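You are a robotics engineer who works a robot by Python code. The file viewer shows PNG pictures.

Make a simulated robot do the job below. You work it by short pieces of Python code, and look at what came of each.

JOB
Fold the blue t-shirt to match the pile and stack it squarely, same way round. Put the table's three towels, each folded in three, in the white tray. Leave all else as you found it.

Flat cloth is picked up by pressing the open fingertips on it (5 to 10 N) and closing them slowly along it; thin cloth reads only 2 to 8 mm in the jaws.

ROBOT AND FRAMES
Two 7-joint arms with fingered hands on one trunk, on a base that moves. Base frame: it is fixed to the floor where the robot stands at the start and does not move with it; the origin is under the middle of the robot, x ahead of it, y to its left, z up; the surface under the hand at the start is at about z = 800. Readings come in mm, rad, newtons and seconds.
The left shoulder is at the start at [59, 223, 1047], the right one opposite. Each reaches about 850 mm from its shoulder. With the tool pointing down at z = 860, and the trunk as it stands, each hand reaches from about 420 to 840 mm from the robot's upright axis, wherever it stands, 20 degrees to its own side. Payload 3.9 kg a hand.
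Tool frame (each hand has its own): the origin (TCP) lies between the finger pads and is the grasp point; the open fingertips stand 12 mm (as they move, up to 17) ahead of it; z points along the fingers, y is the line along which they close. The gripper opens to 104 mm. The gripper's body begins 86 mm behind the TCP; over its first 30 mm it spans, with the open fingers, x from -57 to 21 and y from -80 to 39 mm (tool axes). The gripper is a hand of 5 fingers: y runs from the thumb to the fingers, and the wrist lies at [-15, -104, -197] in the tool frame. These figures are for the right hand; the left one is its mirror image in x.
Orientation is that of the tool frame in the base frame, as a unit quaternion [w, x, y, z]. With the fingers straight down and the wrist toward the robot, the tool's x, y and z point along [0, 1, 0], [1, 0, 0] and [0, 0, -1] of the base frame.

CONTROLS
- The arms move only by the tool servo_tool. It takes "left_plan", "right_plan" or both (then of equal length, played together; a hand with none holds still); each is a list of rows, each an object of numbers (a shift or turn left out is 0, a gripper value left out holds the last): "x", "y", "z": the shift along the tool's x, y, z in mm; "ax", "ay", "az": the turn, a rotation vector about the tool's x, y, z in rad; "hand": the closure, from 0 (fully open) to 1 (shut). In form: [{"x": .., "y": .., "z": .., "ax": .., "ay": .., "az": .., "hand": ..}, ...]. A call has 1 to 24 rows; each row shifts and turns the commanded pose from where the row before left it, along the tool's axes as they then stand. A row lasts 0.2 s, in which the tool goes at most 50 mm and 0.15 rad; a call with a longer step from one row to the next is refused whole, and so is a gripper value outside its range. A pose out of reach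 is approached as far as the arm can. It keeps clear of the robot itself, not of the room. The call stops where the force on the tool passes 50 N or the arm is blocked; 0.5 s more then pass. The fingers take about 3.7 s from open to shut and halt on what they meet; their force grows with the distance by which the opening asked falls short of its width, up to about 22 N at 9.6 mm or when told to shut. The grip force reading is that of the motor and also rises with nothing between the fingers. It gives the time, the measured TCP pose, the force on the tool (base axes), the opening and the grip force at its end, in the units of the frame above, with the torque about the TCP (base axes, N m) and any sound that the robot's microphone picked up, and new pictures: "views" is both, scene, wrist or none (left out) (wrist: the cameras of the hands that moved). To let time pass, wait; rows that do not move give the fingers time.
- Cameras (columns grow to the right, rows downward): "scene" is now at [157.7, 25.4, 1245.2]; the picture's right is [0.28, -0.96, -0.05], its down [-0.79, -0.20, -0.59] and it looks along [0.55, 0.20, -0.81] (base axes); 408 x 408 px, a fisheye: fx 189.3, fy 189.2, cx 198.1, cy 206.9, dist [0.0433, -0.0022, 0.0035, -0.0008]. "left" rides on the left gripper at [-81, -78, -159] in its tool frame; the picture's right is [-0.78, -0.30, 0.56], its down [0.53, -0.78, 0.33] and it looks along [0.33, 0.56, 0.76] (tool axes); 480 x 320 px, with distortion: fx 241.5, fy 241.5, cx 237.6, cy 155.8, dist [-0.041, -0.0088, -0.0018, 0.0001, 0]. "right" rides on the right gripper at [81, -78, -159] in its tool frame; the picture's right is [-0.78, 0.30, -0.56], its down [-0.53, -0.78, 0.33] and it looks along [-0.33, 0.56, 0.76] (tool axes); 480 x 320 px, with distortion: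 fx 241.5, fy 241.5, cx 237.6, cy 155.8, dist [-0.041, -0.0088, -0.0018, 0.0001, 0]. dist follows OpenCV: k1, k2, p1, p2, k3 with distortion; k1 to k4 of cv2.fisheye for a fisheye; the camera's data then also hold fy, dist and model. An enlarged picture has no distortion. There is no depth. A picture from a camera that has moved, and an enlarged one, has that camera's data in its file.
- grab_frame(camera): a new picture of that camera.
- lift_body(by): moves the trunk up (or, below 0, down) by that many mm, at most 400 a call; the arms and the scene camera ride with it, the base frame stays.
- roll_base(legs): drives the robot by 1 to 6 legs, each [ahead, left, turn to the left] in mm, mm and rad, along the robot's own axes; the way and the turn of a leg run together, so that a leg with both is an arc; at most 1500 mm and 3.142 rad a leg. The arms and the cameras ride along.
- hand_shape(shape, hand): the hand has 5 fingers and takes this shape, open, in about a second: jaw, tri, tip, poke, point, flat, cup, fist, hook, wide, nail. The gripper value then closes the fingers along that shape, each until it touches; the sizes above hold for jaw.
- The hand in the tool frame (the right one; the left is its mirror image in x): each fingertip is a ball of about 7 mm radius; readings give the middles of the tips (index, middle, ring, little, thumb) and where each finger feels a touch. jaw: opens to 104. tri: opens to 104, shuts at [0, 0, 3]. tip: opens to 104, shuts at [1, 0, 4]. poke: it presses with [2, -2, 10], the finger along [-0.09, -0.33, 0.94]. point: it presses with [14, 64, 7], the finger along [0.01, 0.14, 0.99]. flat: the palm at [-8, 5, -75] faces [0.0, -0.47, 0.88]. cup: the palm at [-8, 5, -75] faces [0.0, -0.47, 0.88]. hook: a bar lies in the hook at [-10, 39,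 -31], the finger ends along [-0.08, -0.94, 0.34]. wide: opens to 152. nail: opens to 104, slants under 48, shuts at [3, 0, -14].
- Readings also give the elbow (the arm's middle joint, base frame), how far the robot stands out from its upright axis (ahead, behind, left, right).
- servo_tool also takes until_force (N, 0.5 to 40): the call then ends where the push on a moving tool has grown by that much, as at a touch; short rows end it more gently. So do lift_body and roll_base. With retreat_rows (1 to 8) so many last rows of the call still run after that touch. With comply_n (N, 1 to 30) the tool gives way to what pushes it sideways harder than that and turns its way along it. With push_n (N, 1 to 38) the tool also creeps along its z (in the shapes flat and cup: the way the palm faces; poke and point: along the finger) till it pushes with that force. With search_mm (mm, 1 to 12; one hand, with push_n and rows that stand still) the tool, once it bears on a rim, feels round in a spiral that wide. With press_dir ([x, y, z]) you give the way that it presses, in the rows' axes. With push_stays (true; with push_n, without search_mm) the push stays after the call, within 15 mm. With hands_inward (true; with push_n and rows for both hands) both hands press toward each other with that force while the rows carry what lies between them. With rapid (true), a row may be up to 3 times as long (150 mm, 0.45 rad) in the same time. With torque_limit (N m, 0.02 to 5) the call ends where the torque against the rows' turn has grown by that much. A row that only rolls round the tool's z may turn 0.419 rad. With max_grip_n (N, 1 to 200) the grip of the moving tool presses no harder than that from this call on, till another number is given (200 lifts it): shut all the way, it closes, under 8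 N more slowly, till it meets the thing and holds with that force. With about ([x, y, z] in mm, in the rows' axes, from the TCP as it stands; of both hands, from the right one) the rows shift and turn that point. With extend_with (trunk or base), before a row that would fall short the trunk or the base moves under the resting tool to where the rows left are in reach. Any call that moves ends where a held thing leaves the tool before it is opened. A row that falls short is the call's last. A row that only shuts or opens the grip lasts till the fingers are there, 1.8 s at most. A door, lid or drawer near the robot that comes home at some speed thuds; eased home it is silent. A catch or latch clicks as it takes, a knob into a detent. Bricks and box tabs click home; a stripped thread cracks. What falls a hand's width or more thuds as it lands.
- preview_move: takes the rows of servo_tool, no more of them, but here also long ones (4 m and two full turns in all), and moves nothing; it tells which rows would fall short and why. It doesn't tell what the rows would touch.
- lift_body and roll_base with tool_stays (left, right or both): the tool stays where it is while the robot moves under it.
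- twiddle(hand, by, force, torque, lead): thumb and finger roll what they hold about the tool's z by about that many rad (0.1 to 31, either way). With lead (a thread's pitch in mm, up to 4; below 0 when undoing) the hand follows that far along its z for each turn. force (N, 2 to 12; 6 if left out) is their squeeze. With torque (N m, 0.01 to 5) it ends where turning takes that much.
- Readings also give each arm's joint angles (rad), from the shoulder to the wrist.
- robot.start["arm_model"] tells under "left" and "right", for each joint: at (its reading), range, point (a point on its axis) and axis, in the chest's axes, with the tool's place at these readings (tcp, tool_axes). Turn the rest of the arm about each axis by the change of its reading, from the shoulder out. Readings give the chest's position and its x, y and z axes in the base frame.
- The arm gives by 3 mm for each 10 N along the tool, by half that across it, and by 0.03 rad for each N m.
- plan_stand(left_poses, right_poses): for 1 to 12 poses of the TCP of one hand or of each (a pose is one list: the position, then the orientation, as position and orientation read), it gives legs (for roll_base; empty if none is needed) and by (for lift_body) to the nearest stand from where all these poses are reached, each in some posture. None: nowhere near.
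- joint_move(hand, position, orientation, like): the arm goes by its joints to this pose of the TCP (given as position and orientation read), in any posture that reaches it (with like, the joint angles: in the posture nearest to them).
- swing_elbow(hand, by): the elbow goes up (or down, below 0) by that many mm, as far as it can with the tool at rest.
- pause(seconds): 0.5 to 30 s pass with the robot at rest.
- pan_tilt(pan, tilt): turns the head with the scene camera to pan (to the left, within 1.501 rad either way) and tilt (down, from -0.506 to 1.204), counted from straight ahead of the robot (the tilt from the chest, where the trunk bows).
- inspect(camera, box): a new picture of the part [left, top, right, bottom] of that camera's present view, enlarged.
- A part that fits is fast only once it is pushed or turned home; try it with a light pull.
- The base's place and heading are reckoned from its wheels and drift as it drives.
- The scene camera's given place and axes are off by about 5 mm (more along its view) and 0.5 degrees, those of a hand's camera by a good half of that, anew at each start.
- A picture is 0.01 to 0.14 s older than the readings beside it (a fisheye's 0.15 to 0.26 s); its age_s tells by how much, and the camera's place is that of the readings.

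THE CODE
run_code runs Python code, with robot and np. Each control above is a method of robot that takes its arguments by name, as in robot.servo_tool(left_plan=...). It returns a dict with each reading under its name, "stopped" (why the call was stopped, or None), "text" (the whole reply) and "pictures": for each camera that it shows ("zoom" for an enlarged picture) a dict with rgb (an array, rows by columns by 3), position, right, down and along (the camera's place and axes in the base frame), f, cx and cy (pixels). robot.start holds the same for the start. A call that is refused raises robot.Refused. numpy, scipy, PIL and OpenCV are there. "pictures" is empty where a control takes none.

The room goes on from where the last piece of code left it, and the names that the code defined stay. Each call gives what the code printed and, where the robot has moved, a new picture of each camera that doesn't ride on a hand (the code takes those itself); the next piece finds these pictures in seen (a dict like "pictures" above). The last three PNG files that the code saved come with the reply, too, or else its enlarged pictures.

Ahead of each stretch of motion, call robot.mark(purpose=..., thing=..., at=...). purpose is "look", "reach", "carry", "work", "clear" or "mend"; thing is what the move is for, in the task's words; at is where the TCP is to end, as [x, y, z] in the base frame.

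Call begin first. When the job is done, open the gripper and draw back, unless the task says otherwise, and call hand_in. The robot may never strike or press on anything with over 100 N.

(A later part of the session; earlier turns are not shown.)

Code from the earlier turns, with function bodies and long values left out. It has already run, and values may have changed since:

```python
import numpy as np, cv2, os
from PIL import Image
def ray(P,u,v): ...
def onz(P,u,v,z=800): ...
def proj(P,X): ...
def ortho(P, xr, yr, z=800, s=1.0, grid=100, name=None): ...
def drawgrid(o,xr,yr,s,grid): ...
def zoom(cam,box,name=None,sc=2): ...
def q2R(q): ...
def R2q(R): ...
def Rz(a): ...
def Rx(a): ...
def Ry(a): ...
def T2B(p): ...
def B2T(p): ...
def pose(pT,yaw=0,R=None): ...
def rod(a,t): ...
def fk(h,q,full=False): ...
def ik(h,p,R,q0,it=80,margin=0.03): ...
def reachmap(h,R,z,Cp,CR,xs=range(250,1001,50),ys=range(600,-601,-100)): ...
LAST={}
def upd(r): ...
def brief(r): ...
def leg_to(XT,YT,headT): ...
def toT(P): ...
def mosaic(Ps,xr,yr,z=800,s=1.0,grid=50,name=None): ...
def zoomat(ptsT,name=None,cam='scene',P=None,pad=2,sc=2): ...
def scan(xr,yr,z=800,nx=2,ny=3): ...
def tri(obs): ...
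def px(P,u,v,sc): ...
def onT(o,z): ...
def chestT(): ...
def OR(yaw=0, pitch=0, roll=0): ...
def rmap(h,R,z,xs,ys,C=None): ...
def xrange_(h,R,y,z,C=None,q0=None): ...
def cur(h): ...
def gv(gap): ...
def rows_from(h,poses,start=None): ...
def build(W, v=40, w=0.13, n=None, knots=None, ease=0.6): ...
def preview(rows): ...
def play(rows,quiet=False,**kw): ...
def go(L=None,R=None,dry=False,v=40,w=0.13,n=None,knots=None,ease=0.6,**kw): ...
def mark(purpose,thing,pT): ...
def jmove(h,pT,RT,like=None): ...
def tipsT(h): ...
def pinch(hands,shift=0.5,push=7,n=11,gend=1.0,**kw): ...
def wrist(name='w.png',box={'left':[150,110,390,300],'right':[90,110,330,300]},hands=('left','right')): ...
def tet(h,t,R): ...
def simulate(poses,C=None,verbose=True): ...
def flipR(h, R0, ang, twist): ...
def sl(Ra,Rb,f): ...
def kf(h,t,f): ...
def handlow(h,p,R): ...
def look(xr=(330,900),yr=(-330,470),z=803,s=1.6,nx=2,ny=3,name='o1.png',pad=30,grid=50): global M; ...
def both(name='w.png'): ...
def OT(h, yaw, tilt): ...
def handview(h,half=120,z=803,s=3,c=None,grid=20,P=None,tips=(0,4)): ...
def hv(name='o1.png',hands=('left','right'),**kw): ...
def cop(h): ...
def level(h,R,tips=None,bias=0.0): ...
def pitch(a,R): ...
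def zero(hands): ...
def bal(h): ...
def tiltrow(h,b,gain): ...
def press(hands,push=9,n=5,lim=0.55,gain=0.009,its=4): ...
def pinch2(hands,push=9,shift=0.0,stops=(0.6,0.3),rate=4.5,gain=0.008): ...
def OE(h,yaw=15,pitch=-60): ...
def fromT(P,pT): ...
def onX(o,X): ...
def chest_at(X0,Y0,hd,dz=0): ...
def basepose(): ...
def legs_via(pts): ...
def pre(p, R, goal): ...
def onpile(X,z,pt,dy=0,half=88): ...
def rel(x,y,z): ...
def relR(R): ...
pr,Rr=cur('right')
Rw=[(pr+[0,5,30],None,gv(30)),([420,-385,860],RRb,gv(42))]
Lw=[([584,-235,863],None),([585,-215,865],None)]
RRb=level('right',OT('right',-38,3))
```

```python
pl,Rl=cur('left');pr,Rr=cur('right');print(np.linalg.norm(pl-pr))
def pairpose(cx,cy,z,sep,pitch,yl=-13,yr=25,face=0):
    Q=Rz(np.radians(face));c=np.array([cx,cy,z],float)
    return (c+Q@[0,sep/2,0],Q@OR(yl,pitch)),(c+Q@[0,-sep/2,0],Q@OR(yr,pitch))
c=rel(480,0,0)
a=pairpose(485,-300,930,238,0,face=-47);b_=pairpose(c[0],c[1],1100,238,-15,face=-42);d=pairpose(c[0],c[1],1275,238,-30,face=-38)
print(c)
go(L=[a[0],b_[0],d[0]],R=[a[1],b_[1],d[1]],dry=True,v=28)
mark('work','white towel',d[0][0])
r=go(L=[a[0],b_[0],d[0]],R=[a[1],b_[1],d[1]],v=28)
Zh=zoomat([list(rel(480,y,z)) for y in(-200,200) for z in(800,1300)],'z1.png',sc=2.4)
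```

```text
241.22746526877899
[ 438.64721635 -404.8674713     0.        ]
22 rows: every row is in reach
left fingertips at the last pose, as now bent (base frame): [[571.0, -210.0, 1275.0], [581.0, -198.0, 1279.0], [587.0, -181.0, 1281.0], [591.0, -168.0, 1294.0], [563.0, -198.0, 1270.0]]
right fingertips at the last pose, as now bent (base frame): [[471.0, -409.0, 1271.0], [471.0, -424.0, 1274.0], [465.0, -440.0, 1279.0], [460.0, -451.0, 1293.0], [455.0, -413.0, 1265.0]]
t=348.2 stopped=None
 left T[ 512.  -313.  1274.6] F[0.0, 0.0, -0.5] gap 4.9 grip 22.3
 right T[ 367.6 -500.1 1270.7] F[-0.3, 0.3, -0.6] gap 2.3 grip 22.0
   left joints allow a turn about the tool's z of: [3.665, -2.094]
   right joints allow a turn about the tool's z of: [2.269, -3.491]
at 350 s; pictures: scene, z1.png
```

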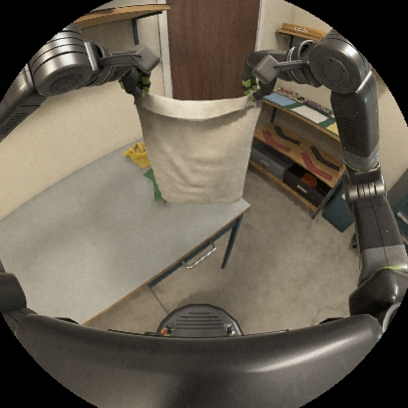

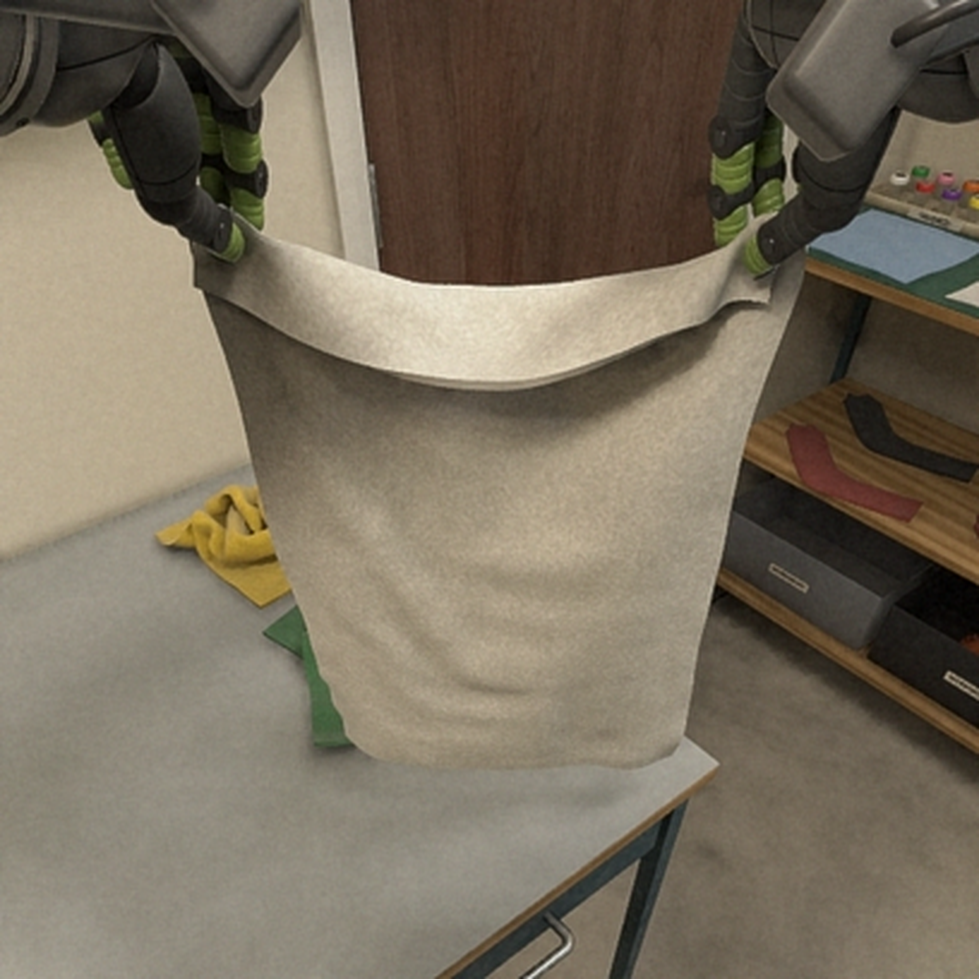

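```python
def onplane(o,p0,n):
    P=toT(o[0]);w=ray(P,o[1],o[2]);p=np.array(P['position']);return p+w*((np.array(p0)-p)@n)/(w@n)
pl,_=cur('left');pr,_=cur('right');e=(pl-pr)/np.linalg.norm(pl-pr);n=np.cross(e,[0,0,1.]);n/=np.linalg.norm(n)
for uv in[(345,735),(380,760),(530,770),(685,745),(240,420),(750,420),(280,560),(718,580)]:
    q=onplane(px(Zh,*uv,2.4),pl+n*8,n);print(uv,round((q-pr)@e),round(q[2]))
Z=zoomat([list(rel(490,y,z)) for y in(-170,170) for z in(820,960)],'z1.png',sc=2.4)
_=both()
```

```text
(345, 735) 237 915
(380, 760) 211 882
(530, 770) 82 867
(685, 745) -45 902
(240, 420) 257 1184
(750, 420) -22 1184
(280, 560) 254 1090
(718, 580) -31 1074
at 351 s; pictures: z1.png, w.png
```

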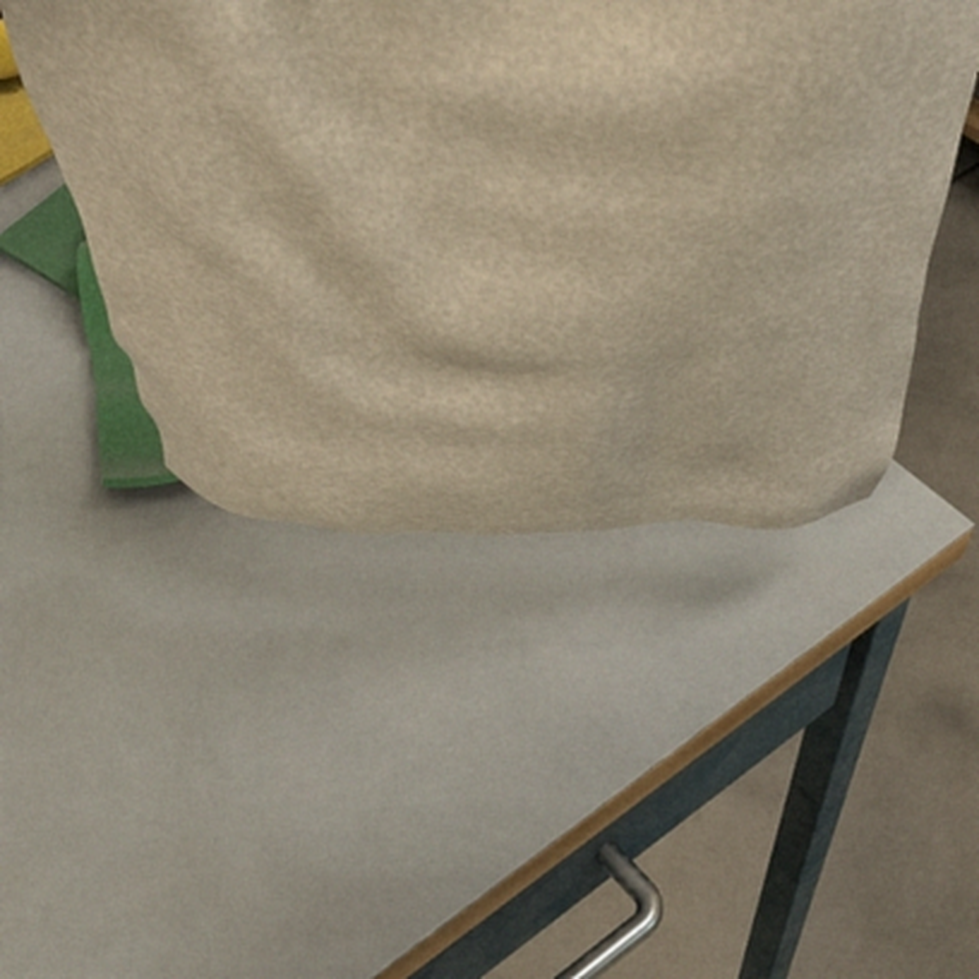

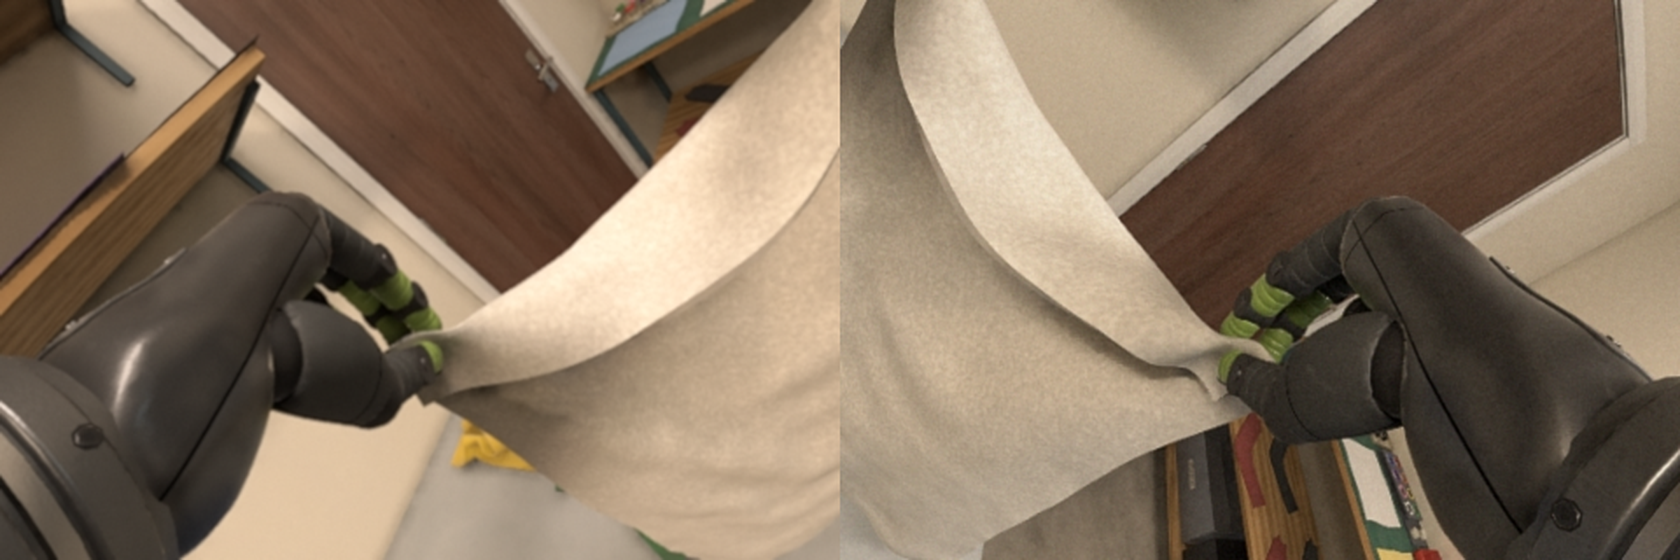

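```python
mark('carry','white towel',[830,90,1270])
r=brief(robot.roll_base(legs=legs_via([(110,-20,1)])))
cy=-15
pts=[pairpose(835,cy,1265,240,-35),pairpose(795,cy,1190,240,-30),pairpose(640,cy,1030,240,-15),pairpose(500,cy,895,240,0),pairpose(445,cy,850,240,0)]
go(L=[p[0] for p in pts],R=[p[1] for p in pts],dry=True,v=30)
mark('work','white towel',pts[-1][0][0])
r=go(L=[p[0] for p in pts[:1]],R=[p[1] for p in pts[:1]],v=30,quiet=True)
r=go(L=[p[0] for p in pts[1:]],R=[p[1] for p in pts[1:]],v=26)
look(xr=(380,930),yr=(-230,200),z=803,s=1.9,nx=2,ny=2,grid=25)
_=both()
```

```text
t=353.3 stopped=None
 left T[ 587.6  101.9 1274.8] F[-0.1, 0.3, -0.6] gap 4.9 grip 22.0
 right T[ 591.1 -134.5 1270.6] F[-0.5, 0.2, -0.4] gap 1.5 grip 21.9
35 rows: every row is in reach
left fingertips at the last pose, as now bent (base frame): [[424.0, 190.0, 846.0], [426.0, 206.0, 847.0], [420.0, 223.0, 850.0], [422.0, 238.0, 862.0], [409.0, 196.0, 849.0]]
right fingertips at the last pose, as now bent (base frame): [[469.0, -31.0, 846.0], [474.0, -45.0, 848.0], [481.0, -61.0, 851.0], [492.0, -72.0, 864.0], [456.0, -42.0, 849.0]]
t=365.4 stopped=None
 left T[445.3 103.  849.7] F[-0.2, -0.1, 0.0] gap 4.9 grip 21.9
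 right T[ 447.8 -135.3  848.1] F[-0.5, 0.4, -0.1] gap 0.4 grip 22.2
   left joints allow a turn about the tool's z of: [1.047, -1.571]
   right joints allow a turn about the tool's z of: [1.396, -4.189]
at 366 s; pictures: scene, o1.png, w.png
```

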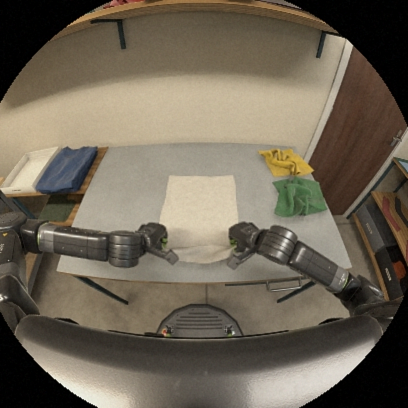

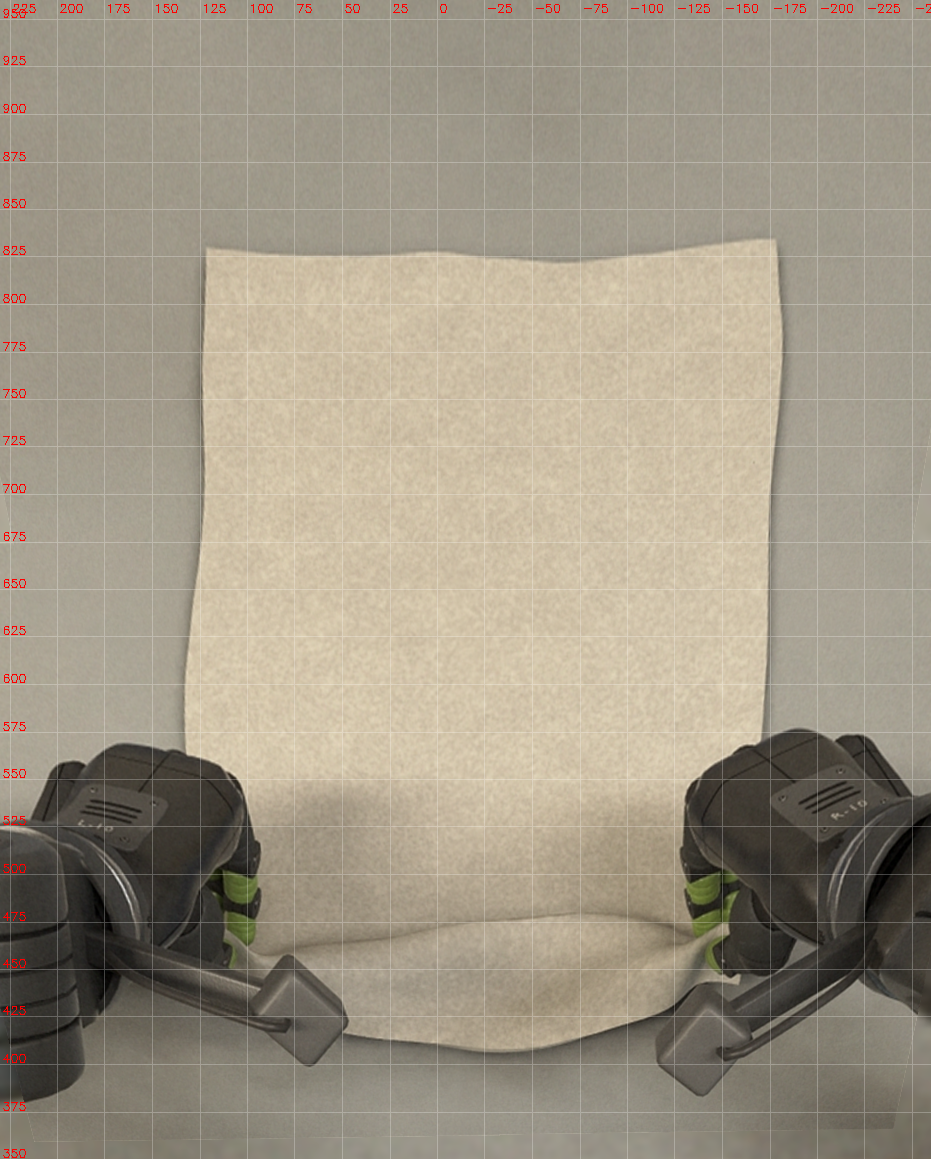

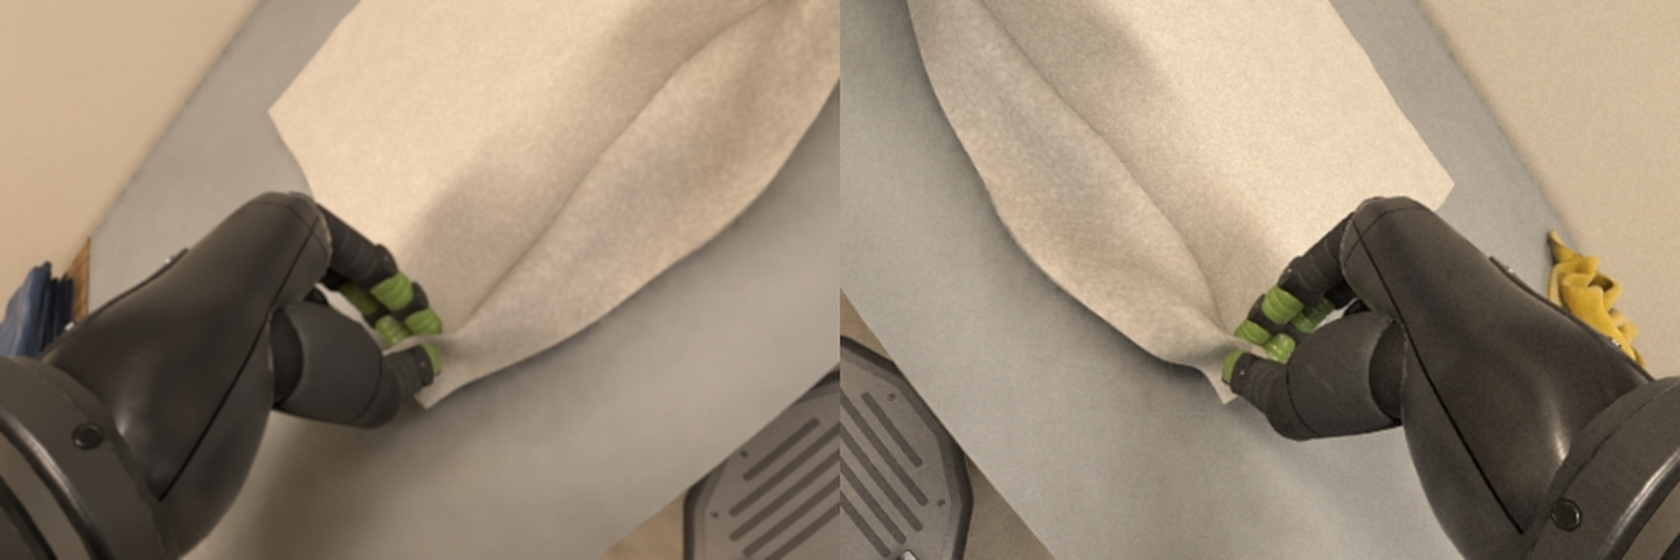

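```python
cy=-19
pts=[pairpose(485,cy,875,240,12),pairpose(535,cy,880,240,26),pairpose(585,cy,858,240,35),pairpose(612,cy,835,240,38)]
go(L=[p[0] for p in pts],R=[p[1] for p in pts],dry=True,v=20)
mark('work','white towel',pts[-1][0][0])
r=go(L=[p[0] for p in pts],R=[p[1] for p in pts],v=20)
look(xr=(430,880),yr=(-230,200),z=803,s=2,nx=2,ny=2,grid=25)
_=both()
```

```text
11 rows: every row is in reach
left fingertips at the last pose, as now bent (base frame): [[583.0, 219.0, 827.0], [585.0, 235.0, 824.0], [581.0, 253.0, 828.0], [589.0, 269.0, 835.0], [573.0, 226.0, 838.0]]
right fingertips at the last pose, as now bent (base frame): [[629.0, -4.0, 826.0], [635.0, -16.0, 827.0], [642.0, -32.0, 827.0], [658.0, -42.0, 832.0], [621.0, -13.0, 837.0]]
t=368.6 stopped=None
 left T[612.2 101.1 835.2] F[-0.5, -0.3, -0.2] gap 4.9 grip 22.1
 right T[ 611.9 -139.   834.8] F[0.0, 1.3, -0.3] gap 0.4 grip 22.2
   left joints allow a turn about the tool's z of: [0.873, -1.396]
   right joints allow a turn about the tool's z of: [1.571, -0.698]
at 369 s; pictures: scene, o1.png, w.png
```

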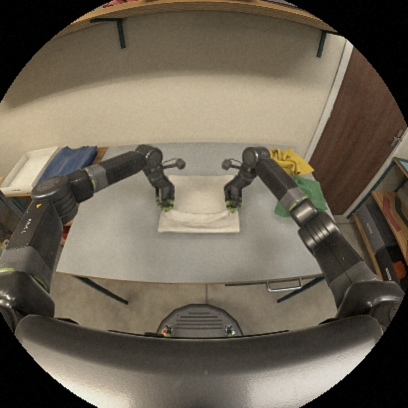

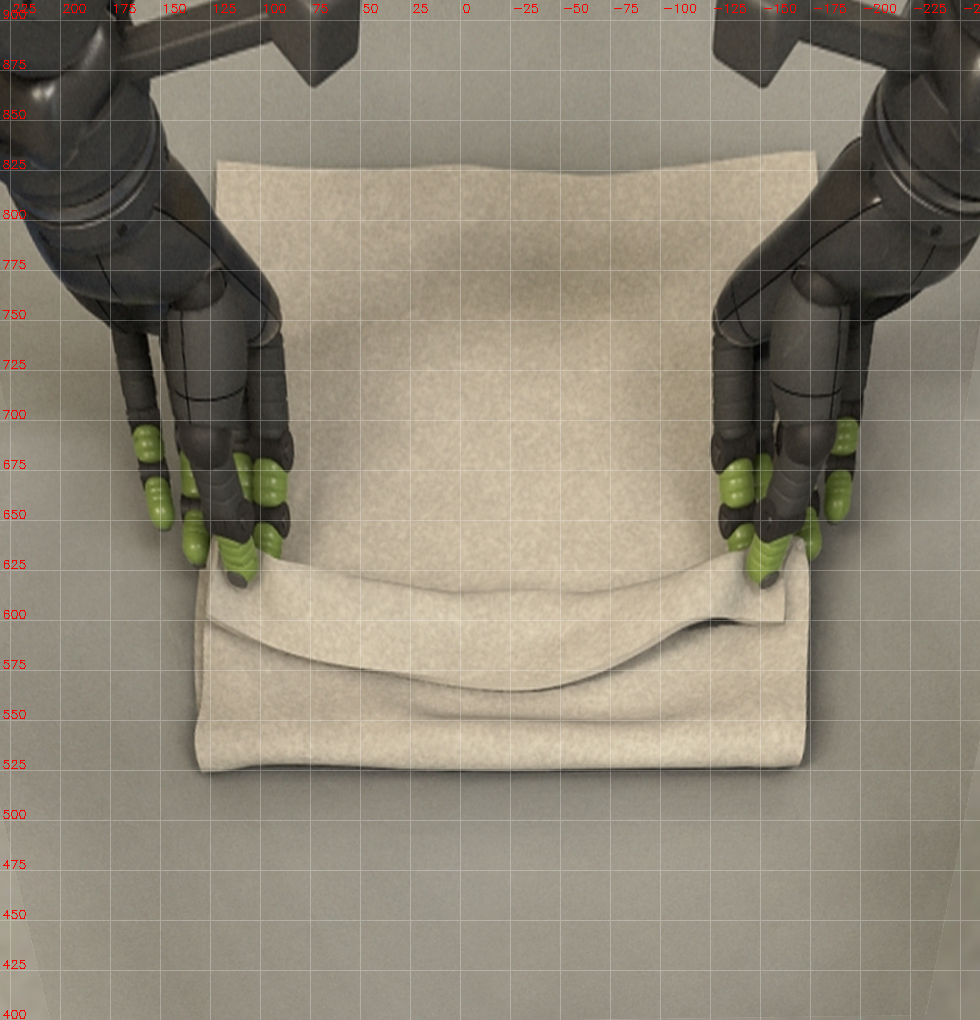

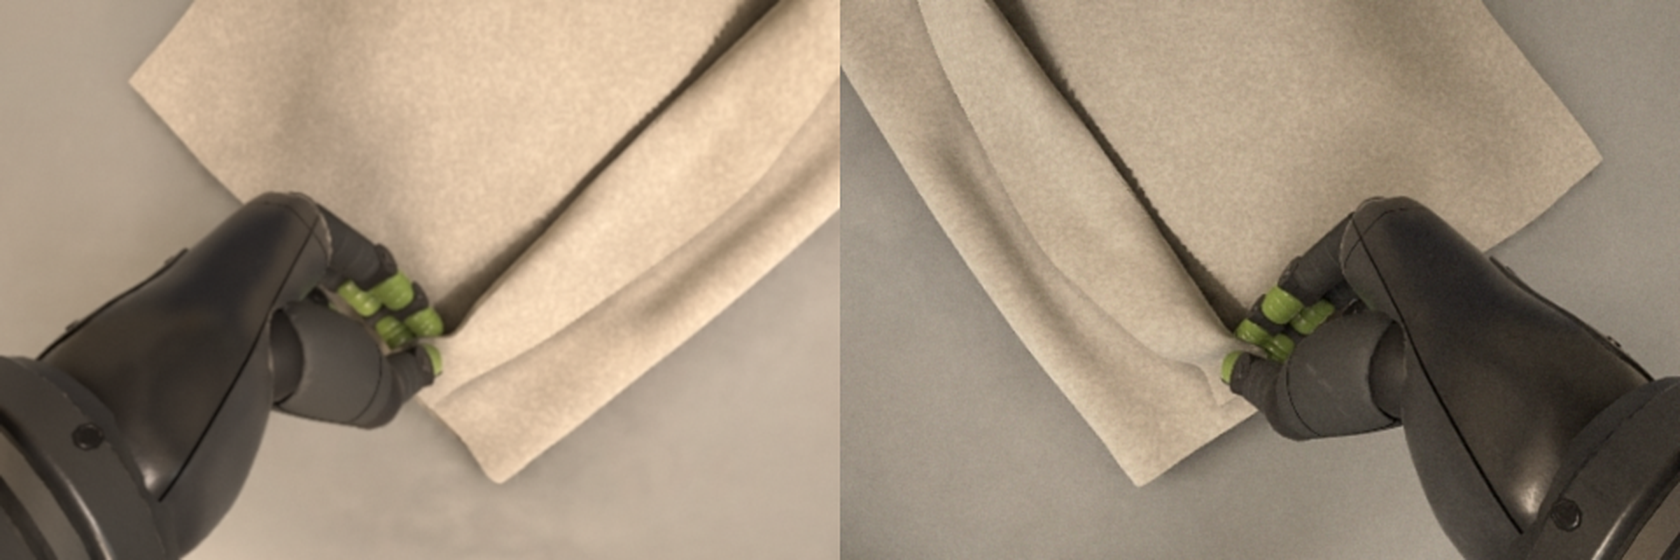

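```python
pl,Rl=cur('left');pr,Rr=cur('right')
l1=pl-Rl[:,1]*13+[0,0,6];r1=pr-Rr[:,1]*13+[0,0,6]
mark('clear','white towel',l1+[70,0,45])
r=go(L=[(l1,None,gv(36)),(l1+[35,0,12],None,gv(42)),(l1+[75,0,50],OR(-15,15),gv(42))],R=[(r1,None,gv(36)),(r1+[35,0,12],None,gv(42)),(r1+[75,0,50],OR(20,15),gv(42))],v=18)
look(xr=(430,880),yr=(-230,200),z=803,s=2,nx=2,ny=2,grid=25)
_=both()
```

```text
t=372.5 stopped=None
 left T[676.4 104.4 898.7] F[-0.4, -0.1, -0.3] gap 40.7 grip 0.1
 right T[ 677.2 -144.1  898. ] F[-0.2, 0.5, -0.2] gap 38.4 grip 0.2
   left joints allow a turn about the tool's z of: [1.222, -1.745]
   right joints allow a turn about the tool's z of: [1.745, -1.222]
at 373 s; pictures: scene, o1.png, w.png
```

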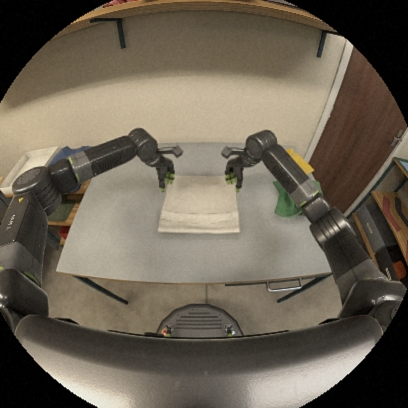

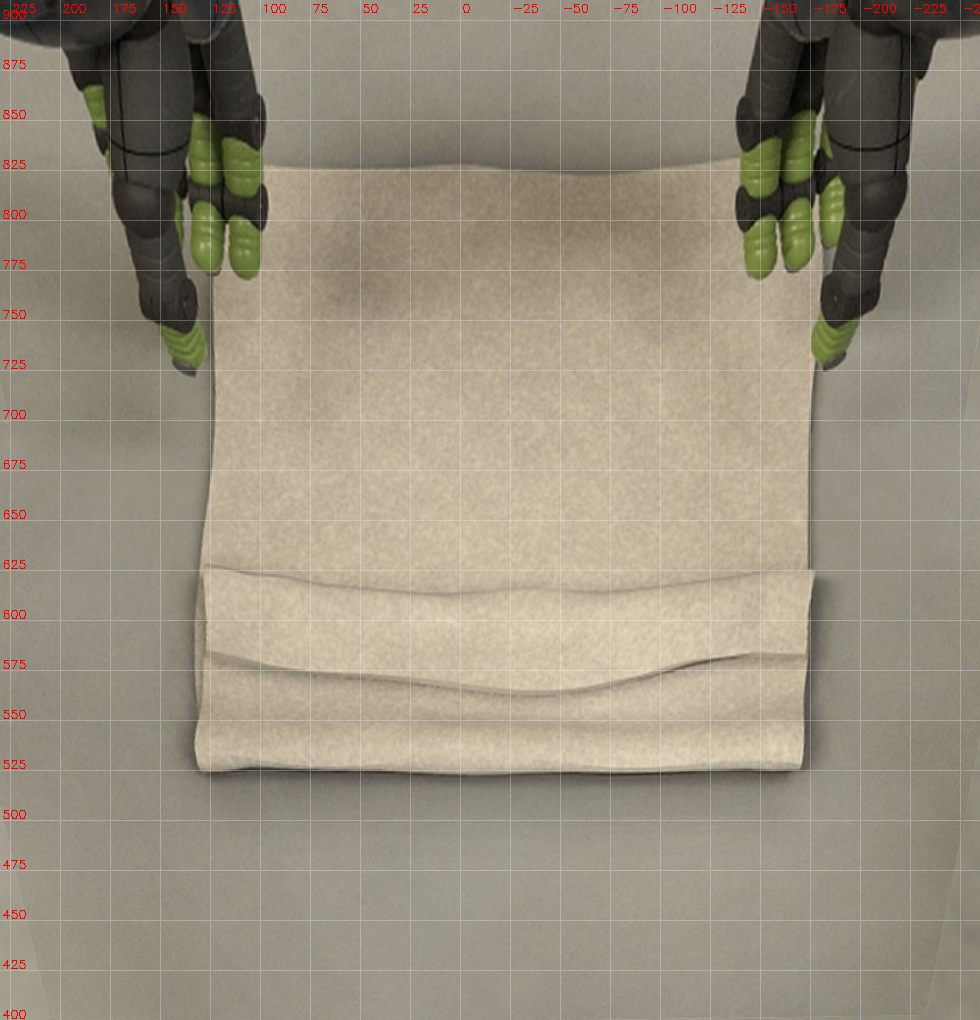

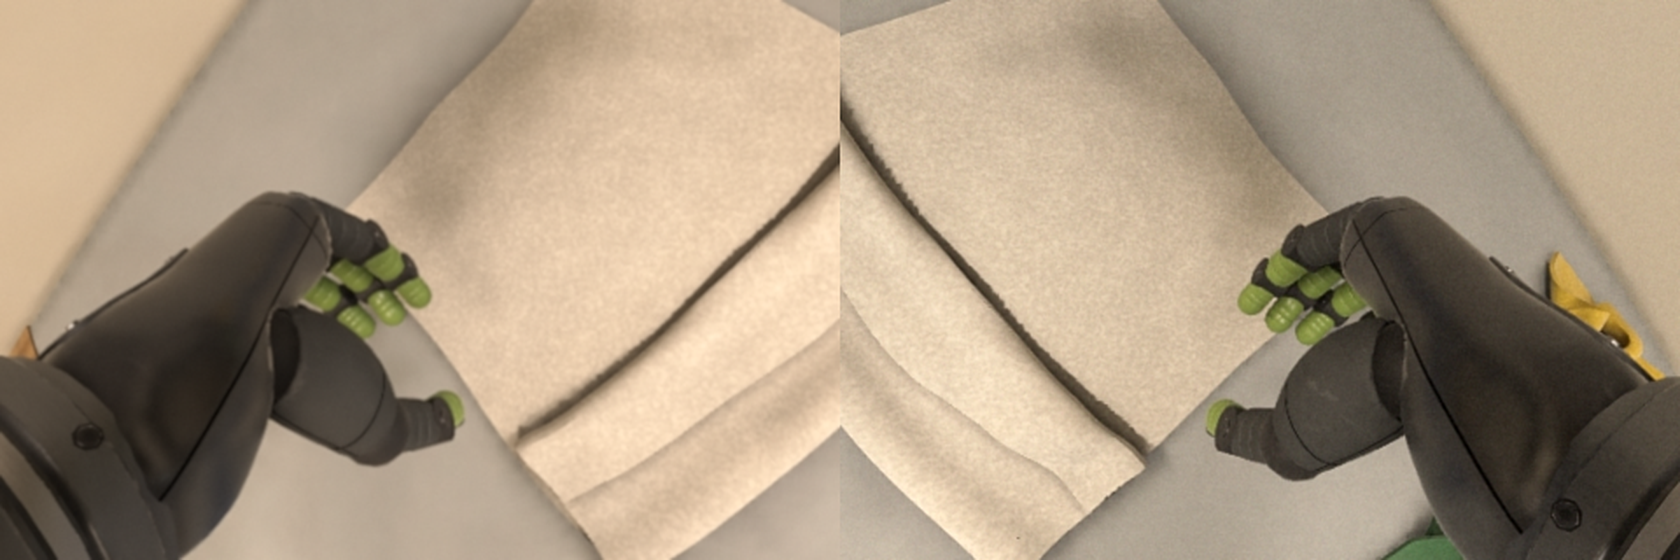

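```python
print(basepose(), cur('left')[0], cur('right')[0])
```

```text
(array([104.96327565, -21.30166107,   0.        ]), np.float64(0.015305819012674776)) [676.35823435 104.37523089 898.7       ] [ 677.23093542 -144.14569055  898.        ]
at 373 s; pictures: none, as the robot has not moved
```

```python
look(xr=(330,1100),yr=(-680,260),z=803,s=1.2,nx=2,ny=3,name='o1.png')
both()
Image.fromarray(robot.grab_frame(camera='scene')['pictures']['scene']['rgb']).resize((816,816)).save('s.png')
```

```text
at 373 s; pictures: o1.png, w.png, s.png
```

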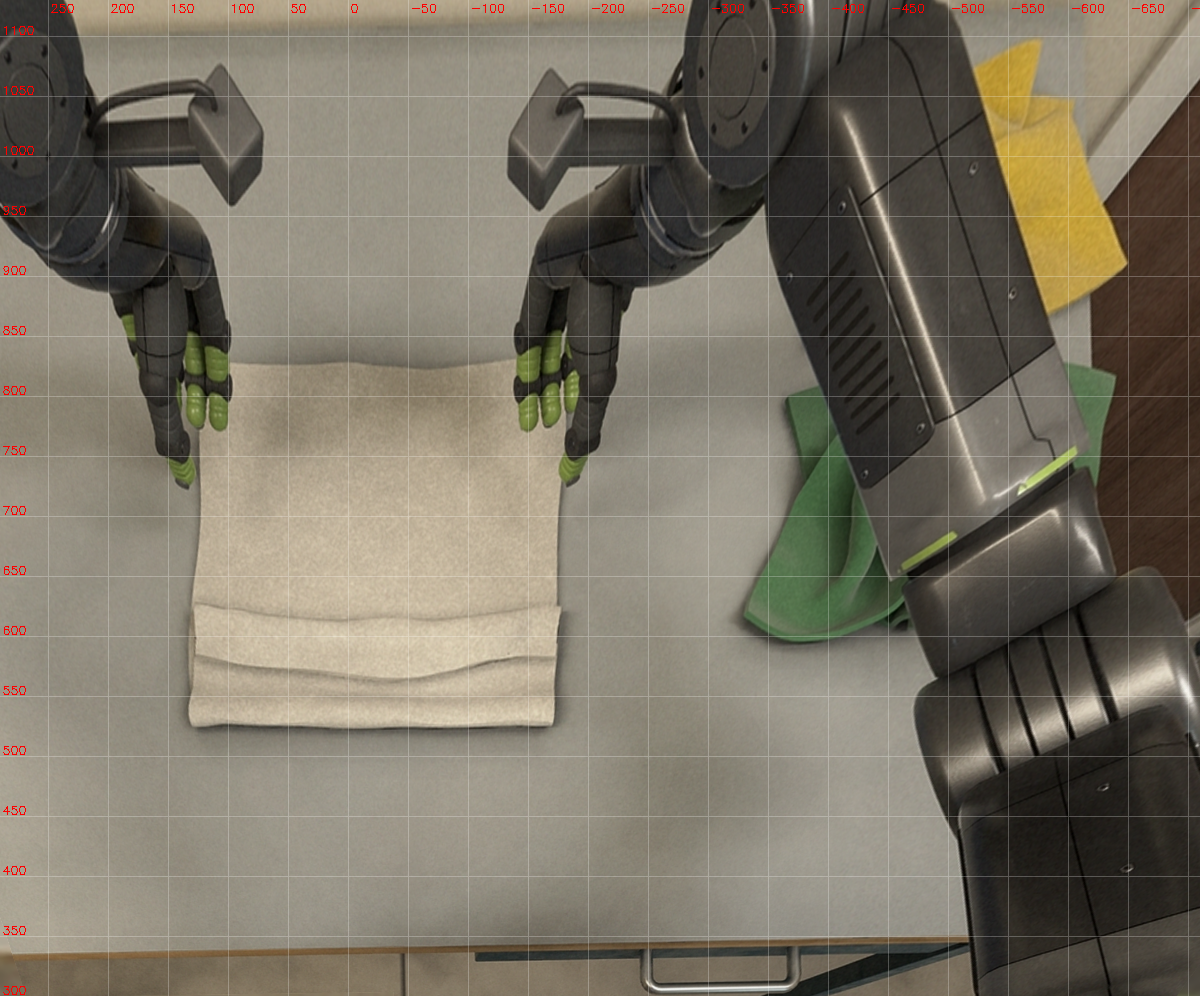

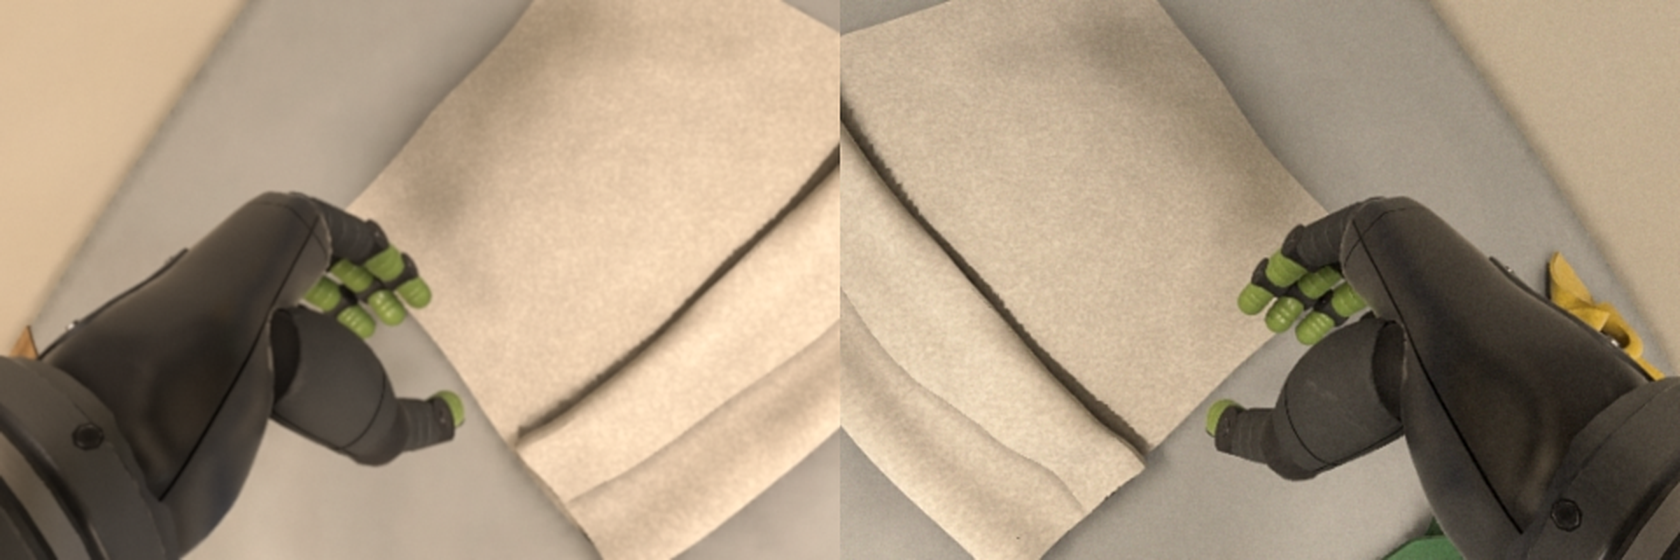

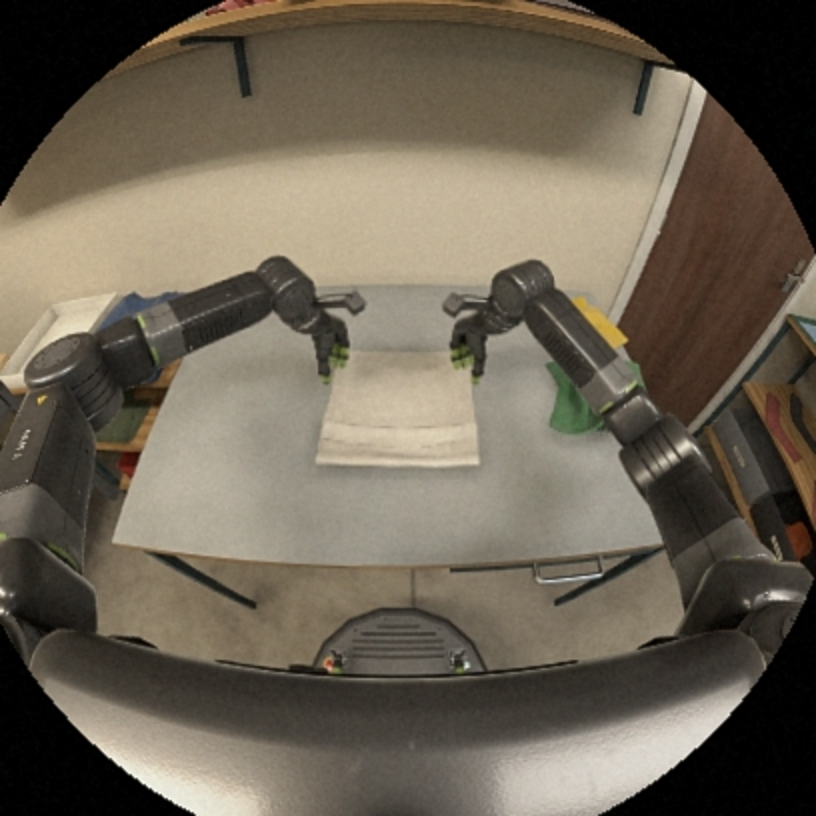

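```python
import os
import glob
print(sorted(glob.glob('*.png')))
print(chestT())
def simat(goal,seq,dz=0):
    # seq: list of ((pL,RL),(pR,RR)) at future base goal
    poses={'left':[],'right':[]}
    for a,b in seq:
        for h,(p,R) in zip(('left','right'),(a,b)):
            p2,R2=pre(p,R,goal);poses[h].append((p2,R2,None))
    Cp,CR=chestT();Cp=Cp+[0,0,dz]
    b,hd=basepose();Q=Rz(np.radians(goal[2])-hd)
    for h,ps in poses.items():
        q=np.array(LAST[h+'_joint angles'])
        for p,R,g in ps:
            for k in range(3): q,e,er=ik(h,CR.T@(p-Cp),CR.T@R,q,60)
            _,_,pts,_=fk(h,q,True);pts=pts@CR.T+Cp
            W=(pts-b)@Q.T+[goal[0],goal[1],0]
            print(h,'err %.1f %.3f'%(e,er),'elbow',np.round(W[3]),'wrist',np.round(W[5]),'q',np.round(q,2))
for goal in [(285,840,-7),(300,850,0),(330,860,8)]:
    print(goal)
    simat(goal,[pairpose(950,1047,1200,200,-10,-10,15),pairpose(950,1047,1110,200,-10,-10,15),pairpose(790,1047,965,200,0,-10,15),pairpose(945,1047,835,200,10,-10,15)])
```

```text
['l0.png', 'o0.png', 'o1.png', 'r0.png', 's.png', 's0.png', 's1.png', 'w.png', 'z1.png', 'z2.png', 'z3.png']
(array([  84.58851527,  -22.93541115, 1208.6       ]), array([[ 9.99720103e-01, -1.38056208e-02,  2.08122717e-02],
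       [ 1.37490107e-02,  9.99936425e-01,  3.15196368e-04],
       [-2.08000000e-02,  0.00000000e+00,  9.99800000e-01]]))
(285, 840, -7)
left err 0.1 0.000 elbow [ 557. 1287. 1264.] wrist [ 817. 1180. 1377.] q [ 1.85  0.96 -1.43  1.28  1.37 -1.17  0.28]
left err 0.2 0.000 elbow [ 546. 1302. 1230.] wrist [ 817. 1180. 1287.] q [ 1.69  1.03 -1.48  1.4   1.29 -0.99  0.37]
left err 0.0 0.000 elbow [ 450. 1362. 1200.] wrist [ 690. 1180. 1162.] q [ 1.49  1.38 -1.61  1.96  1.1  -0.92  0.7 ]
left err 0.1 0.000 elbow [ 597. 1234. 1140.] wrist [ 880. 1180. 1047.] q [ 1.32  0.75 -1.63  0.88  1.56 -0.78  0.1 ]
right err 12.6 0.029 elbow [ 572.  715. 1301.] wrist [ 807.  894. 1371.] q [ 1.91 -0.37 -1.57  0.45  1.39 -1.05  0.51]
right err 2.2 0.005 elbow [ 584.  714. 1254.] wrist [ 818.  903. 1287.] q [ 1.74 -0.37 -1.57  0.49  1.23 -0.98  0.59]
right err 0.0 0.000 elbow [ 603.  621. 1214.] wrist [ 693.  905. 1162.] q [ 1.62 -0.09 -1.76  1.38  1.01 -1.13  1.26]
right err 51.3 0.100 elbow [ 572.  715. 1114.] wrist [ 827.  866. 1050.] q [ 1.26 -0.37 -1.38  0.34  0.99 -0.83  0.45]
(300, 850, 0)
left err 0.0 0.000 elbow [ 555. 1289. 1271.] wrist [ 817. 1180. 1377.] q [ 1.83  0.79 -1.43  1.23  1.38 -1.15  0.29]
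left err 0.2 0.000 elbow [ 546. 1305. 1233.] wrist [ 817. 1180. 1287.] q [ 1.69  0.86 -1.48  1.35  1.29 -0.99  0.38]
left err 0.0 0.000 elbow [ 455. 1368. 1194.] wrist [ 690. 1180. 1162.] q [ 1.49  1.2  -1.6   1.94  1.08 -0.94  0.72]
left err 0.1 0.000 elbow [ 594. 1230. 1132.] wrist [ 880. 1180. 1047.] q [ 1.32  0.57 -1.61  0.8   1.53 -0.81  0.08]
right err 0.0 0.000 elbow [ 632.  711. 1240.] wrist [ 820.  905. 1377.] q [ 1.65 -0.22 -0.86  0.75  0.6  -1.39  0.51]
right err 0.0 0.000 elbow [ 637.  692. 1176.] wrist [ 820.  905. 1287.] q [ 1.45 -0.16 -0.94  0.93  0.52 -1.34  0.6 ]
right err 0.0 0.000 elbow [ 604.  639. 1049.] wrist [ 693.  905. 1162.] q [ 1.05  0.01 -1.08  1.58  0.44 -1.62  0.91]
right err 37.7 0.038 elbow [ 616.  723. 1116.] wrist [ 861.  885. 1039.] q [ 1.29 -0.25 -1.6   0.38  1.22 -0.88  0.51]
(330, 860, 8)
left err 0.0 0.000 elbow [ 556. 1295. 1276.] wrist [ 817. 1180. 1377.] q [ 1.83  0.64 -1.42  1.24  1.39 -1.13  0.32]
left err 0.2 0.000 elbow [ 549. 1311. 1236.] wrist [ 817. 1180. 1287.] q [ 1.69  0.7  -1.48  1.36  1.28 -0.98  0.41]
left err 0.0 0.000 elbow [ 460. 1375. 1191.] wrist [ 690. 1180. 1162.] q [ 1.49  1.04 -1.6   1.94  1.06 -0.97  0.75]
left err 0.1 0.000 elbow [ 594. 1237. 1129.] wrist [ 880. 1180. 1047.] q [ 1.33  0.42 -1.61  0.81  1.48 -0.83  0.11]
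right err 0.0 0.000 elbow [ 703.  686. 1204.] wrist [ 820.  905. 1377.] q [ 1.54  0.04 -0.85  1.2   0.58 -1.63  0.65]
right err 0.3 0.000 elbow [ 699.  667. 1144.] wrist [ 820.  905. 1287.] q [ 1.36  0.1  -0.92  1.32  0.5  -1.55  0.72]
right err 0.0 0.000 elbow [ 656.  634. 1032.] wrist [ 693.  905. 1162.] q [ 0.99  0.18 -1.05  1.84  0.42 -1.76  1.02]
right err 0.0 0.000 elbow [ 664.  697. 1057.] wrist [ 884.  905. 1046.] q [ 1.08 -0.   -1.    0.82  0.6  -1.16  0.61]
at 373 s; pictures: none, as the robot has not moved
```

View /s0.png

```text
The path /s0.png does not exist. Please provide a valid path.
```

```python
print(os.getcwd())
ims=[Image.open(n).convert('RGB') for n in ['s0.png','s1.png','z1.png','z2.png','z3.png','o0.png']]
W=Image.new('RGB',(1800,1200))
for i,im in enumerate(ims):
    im=im.copy();im.thumbnail((600,600));W.paste(im,((i%3)*600,(i//3)*600))
W.save('rev.png')
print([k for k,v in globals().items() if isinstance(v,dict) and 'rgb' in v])
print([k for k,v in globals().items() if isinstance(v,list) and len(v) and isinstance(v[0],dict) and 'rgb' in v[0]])
```

```text
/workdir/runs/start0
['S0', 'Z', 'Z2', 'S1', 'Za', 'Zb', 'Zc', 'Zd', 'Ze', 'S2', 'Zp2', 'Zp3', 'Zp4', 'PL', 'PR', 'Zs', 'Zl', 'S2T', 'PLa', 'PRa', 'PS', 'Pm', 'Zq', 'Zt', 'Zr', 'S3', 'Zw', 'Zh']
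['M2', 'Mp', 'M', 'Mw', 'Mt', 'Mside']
at 373 s; pictures: rev.png
```

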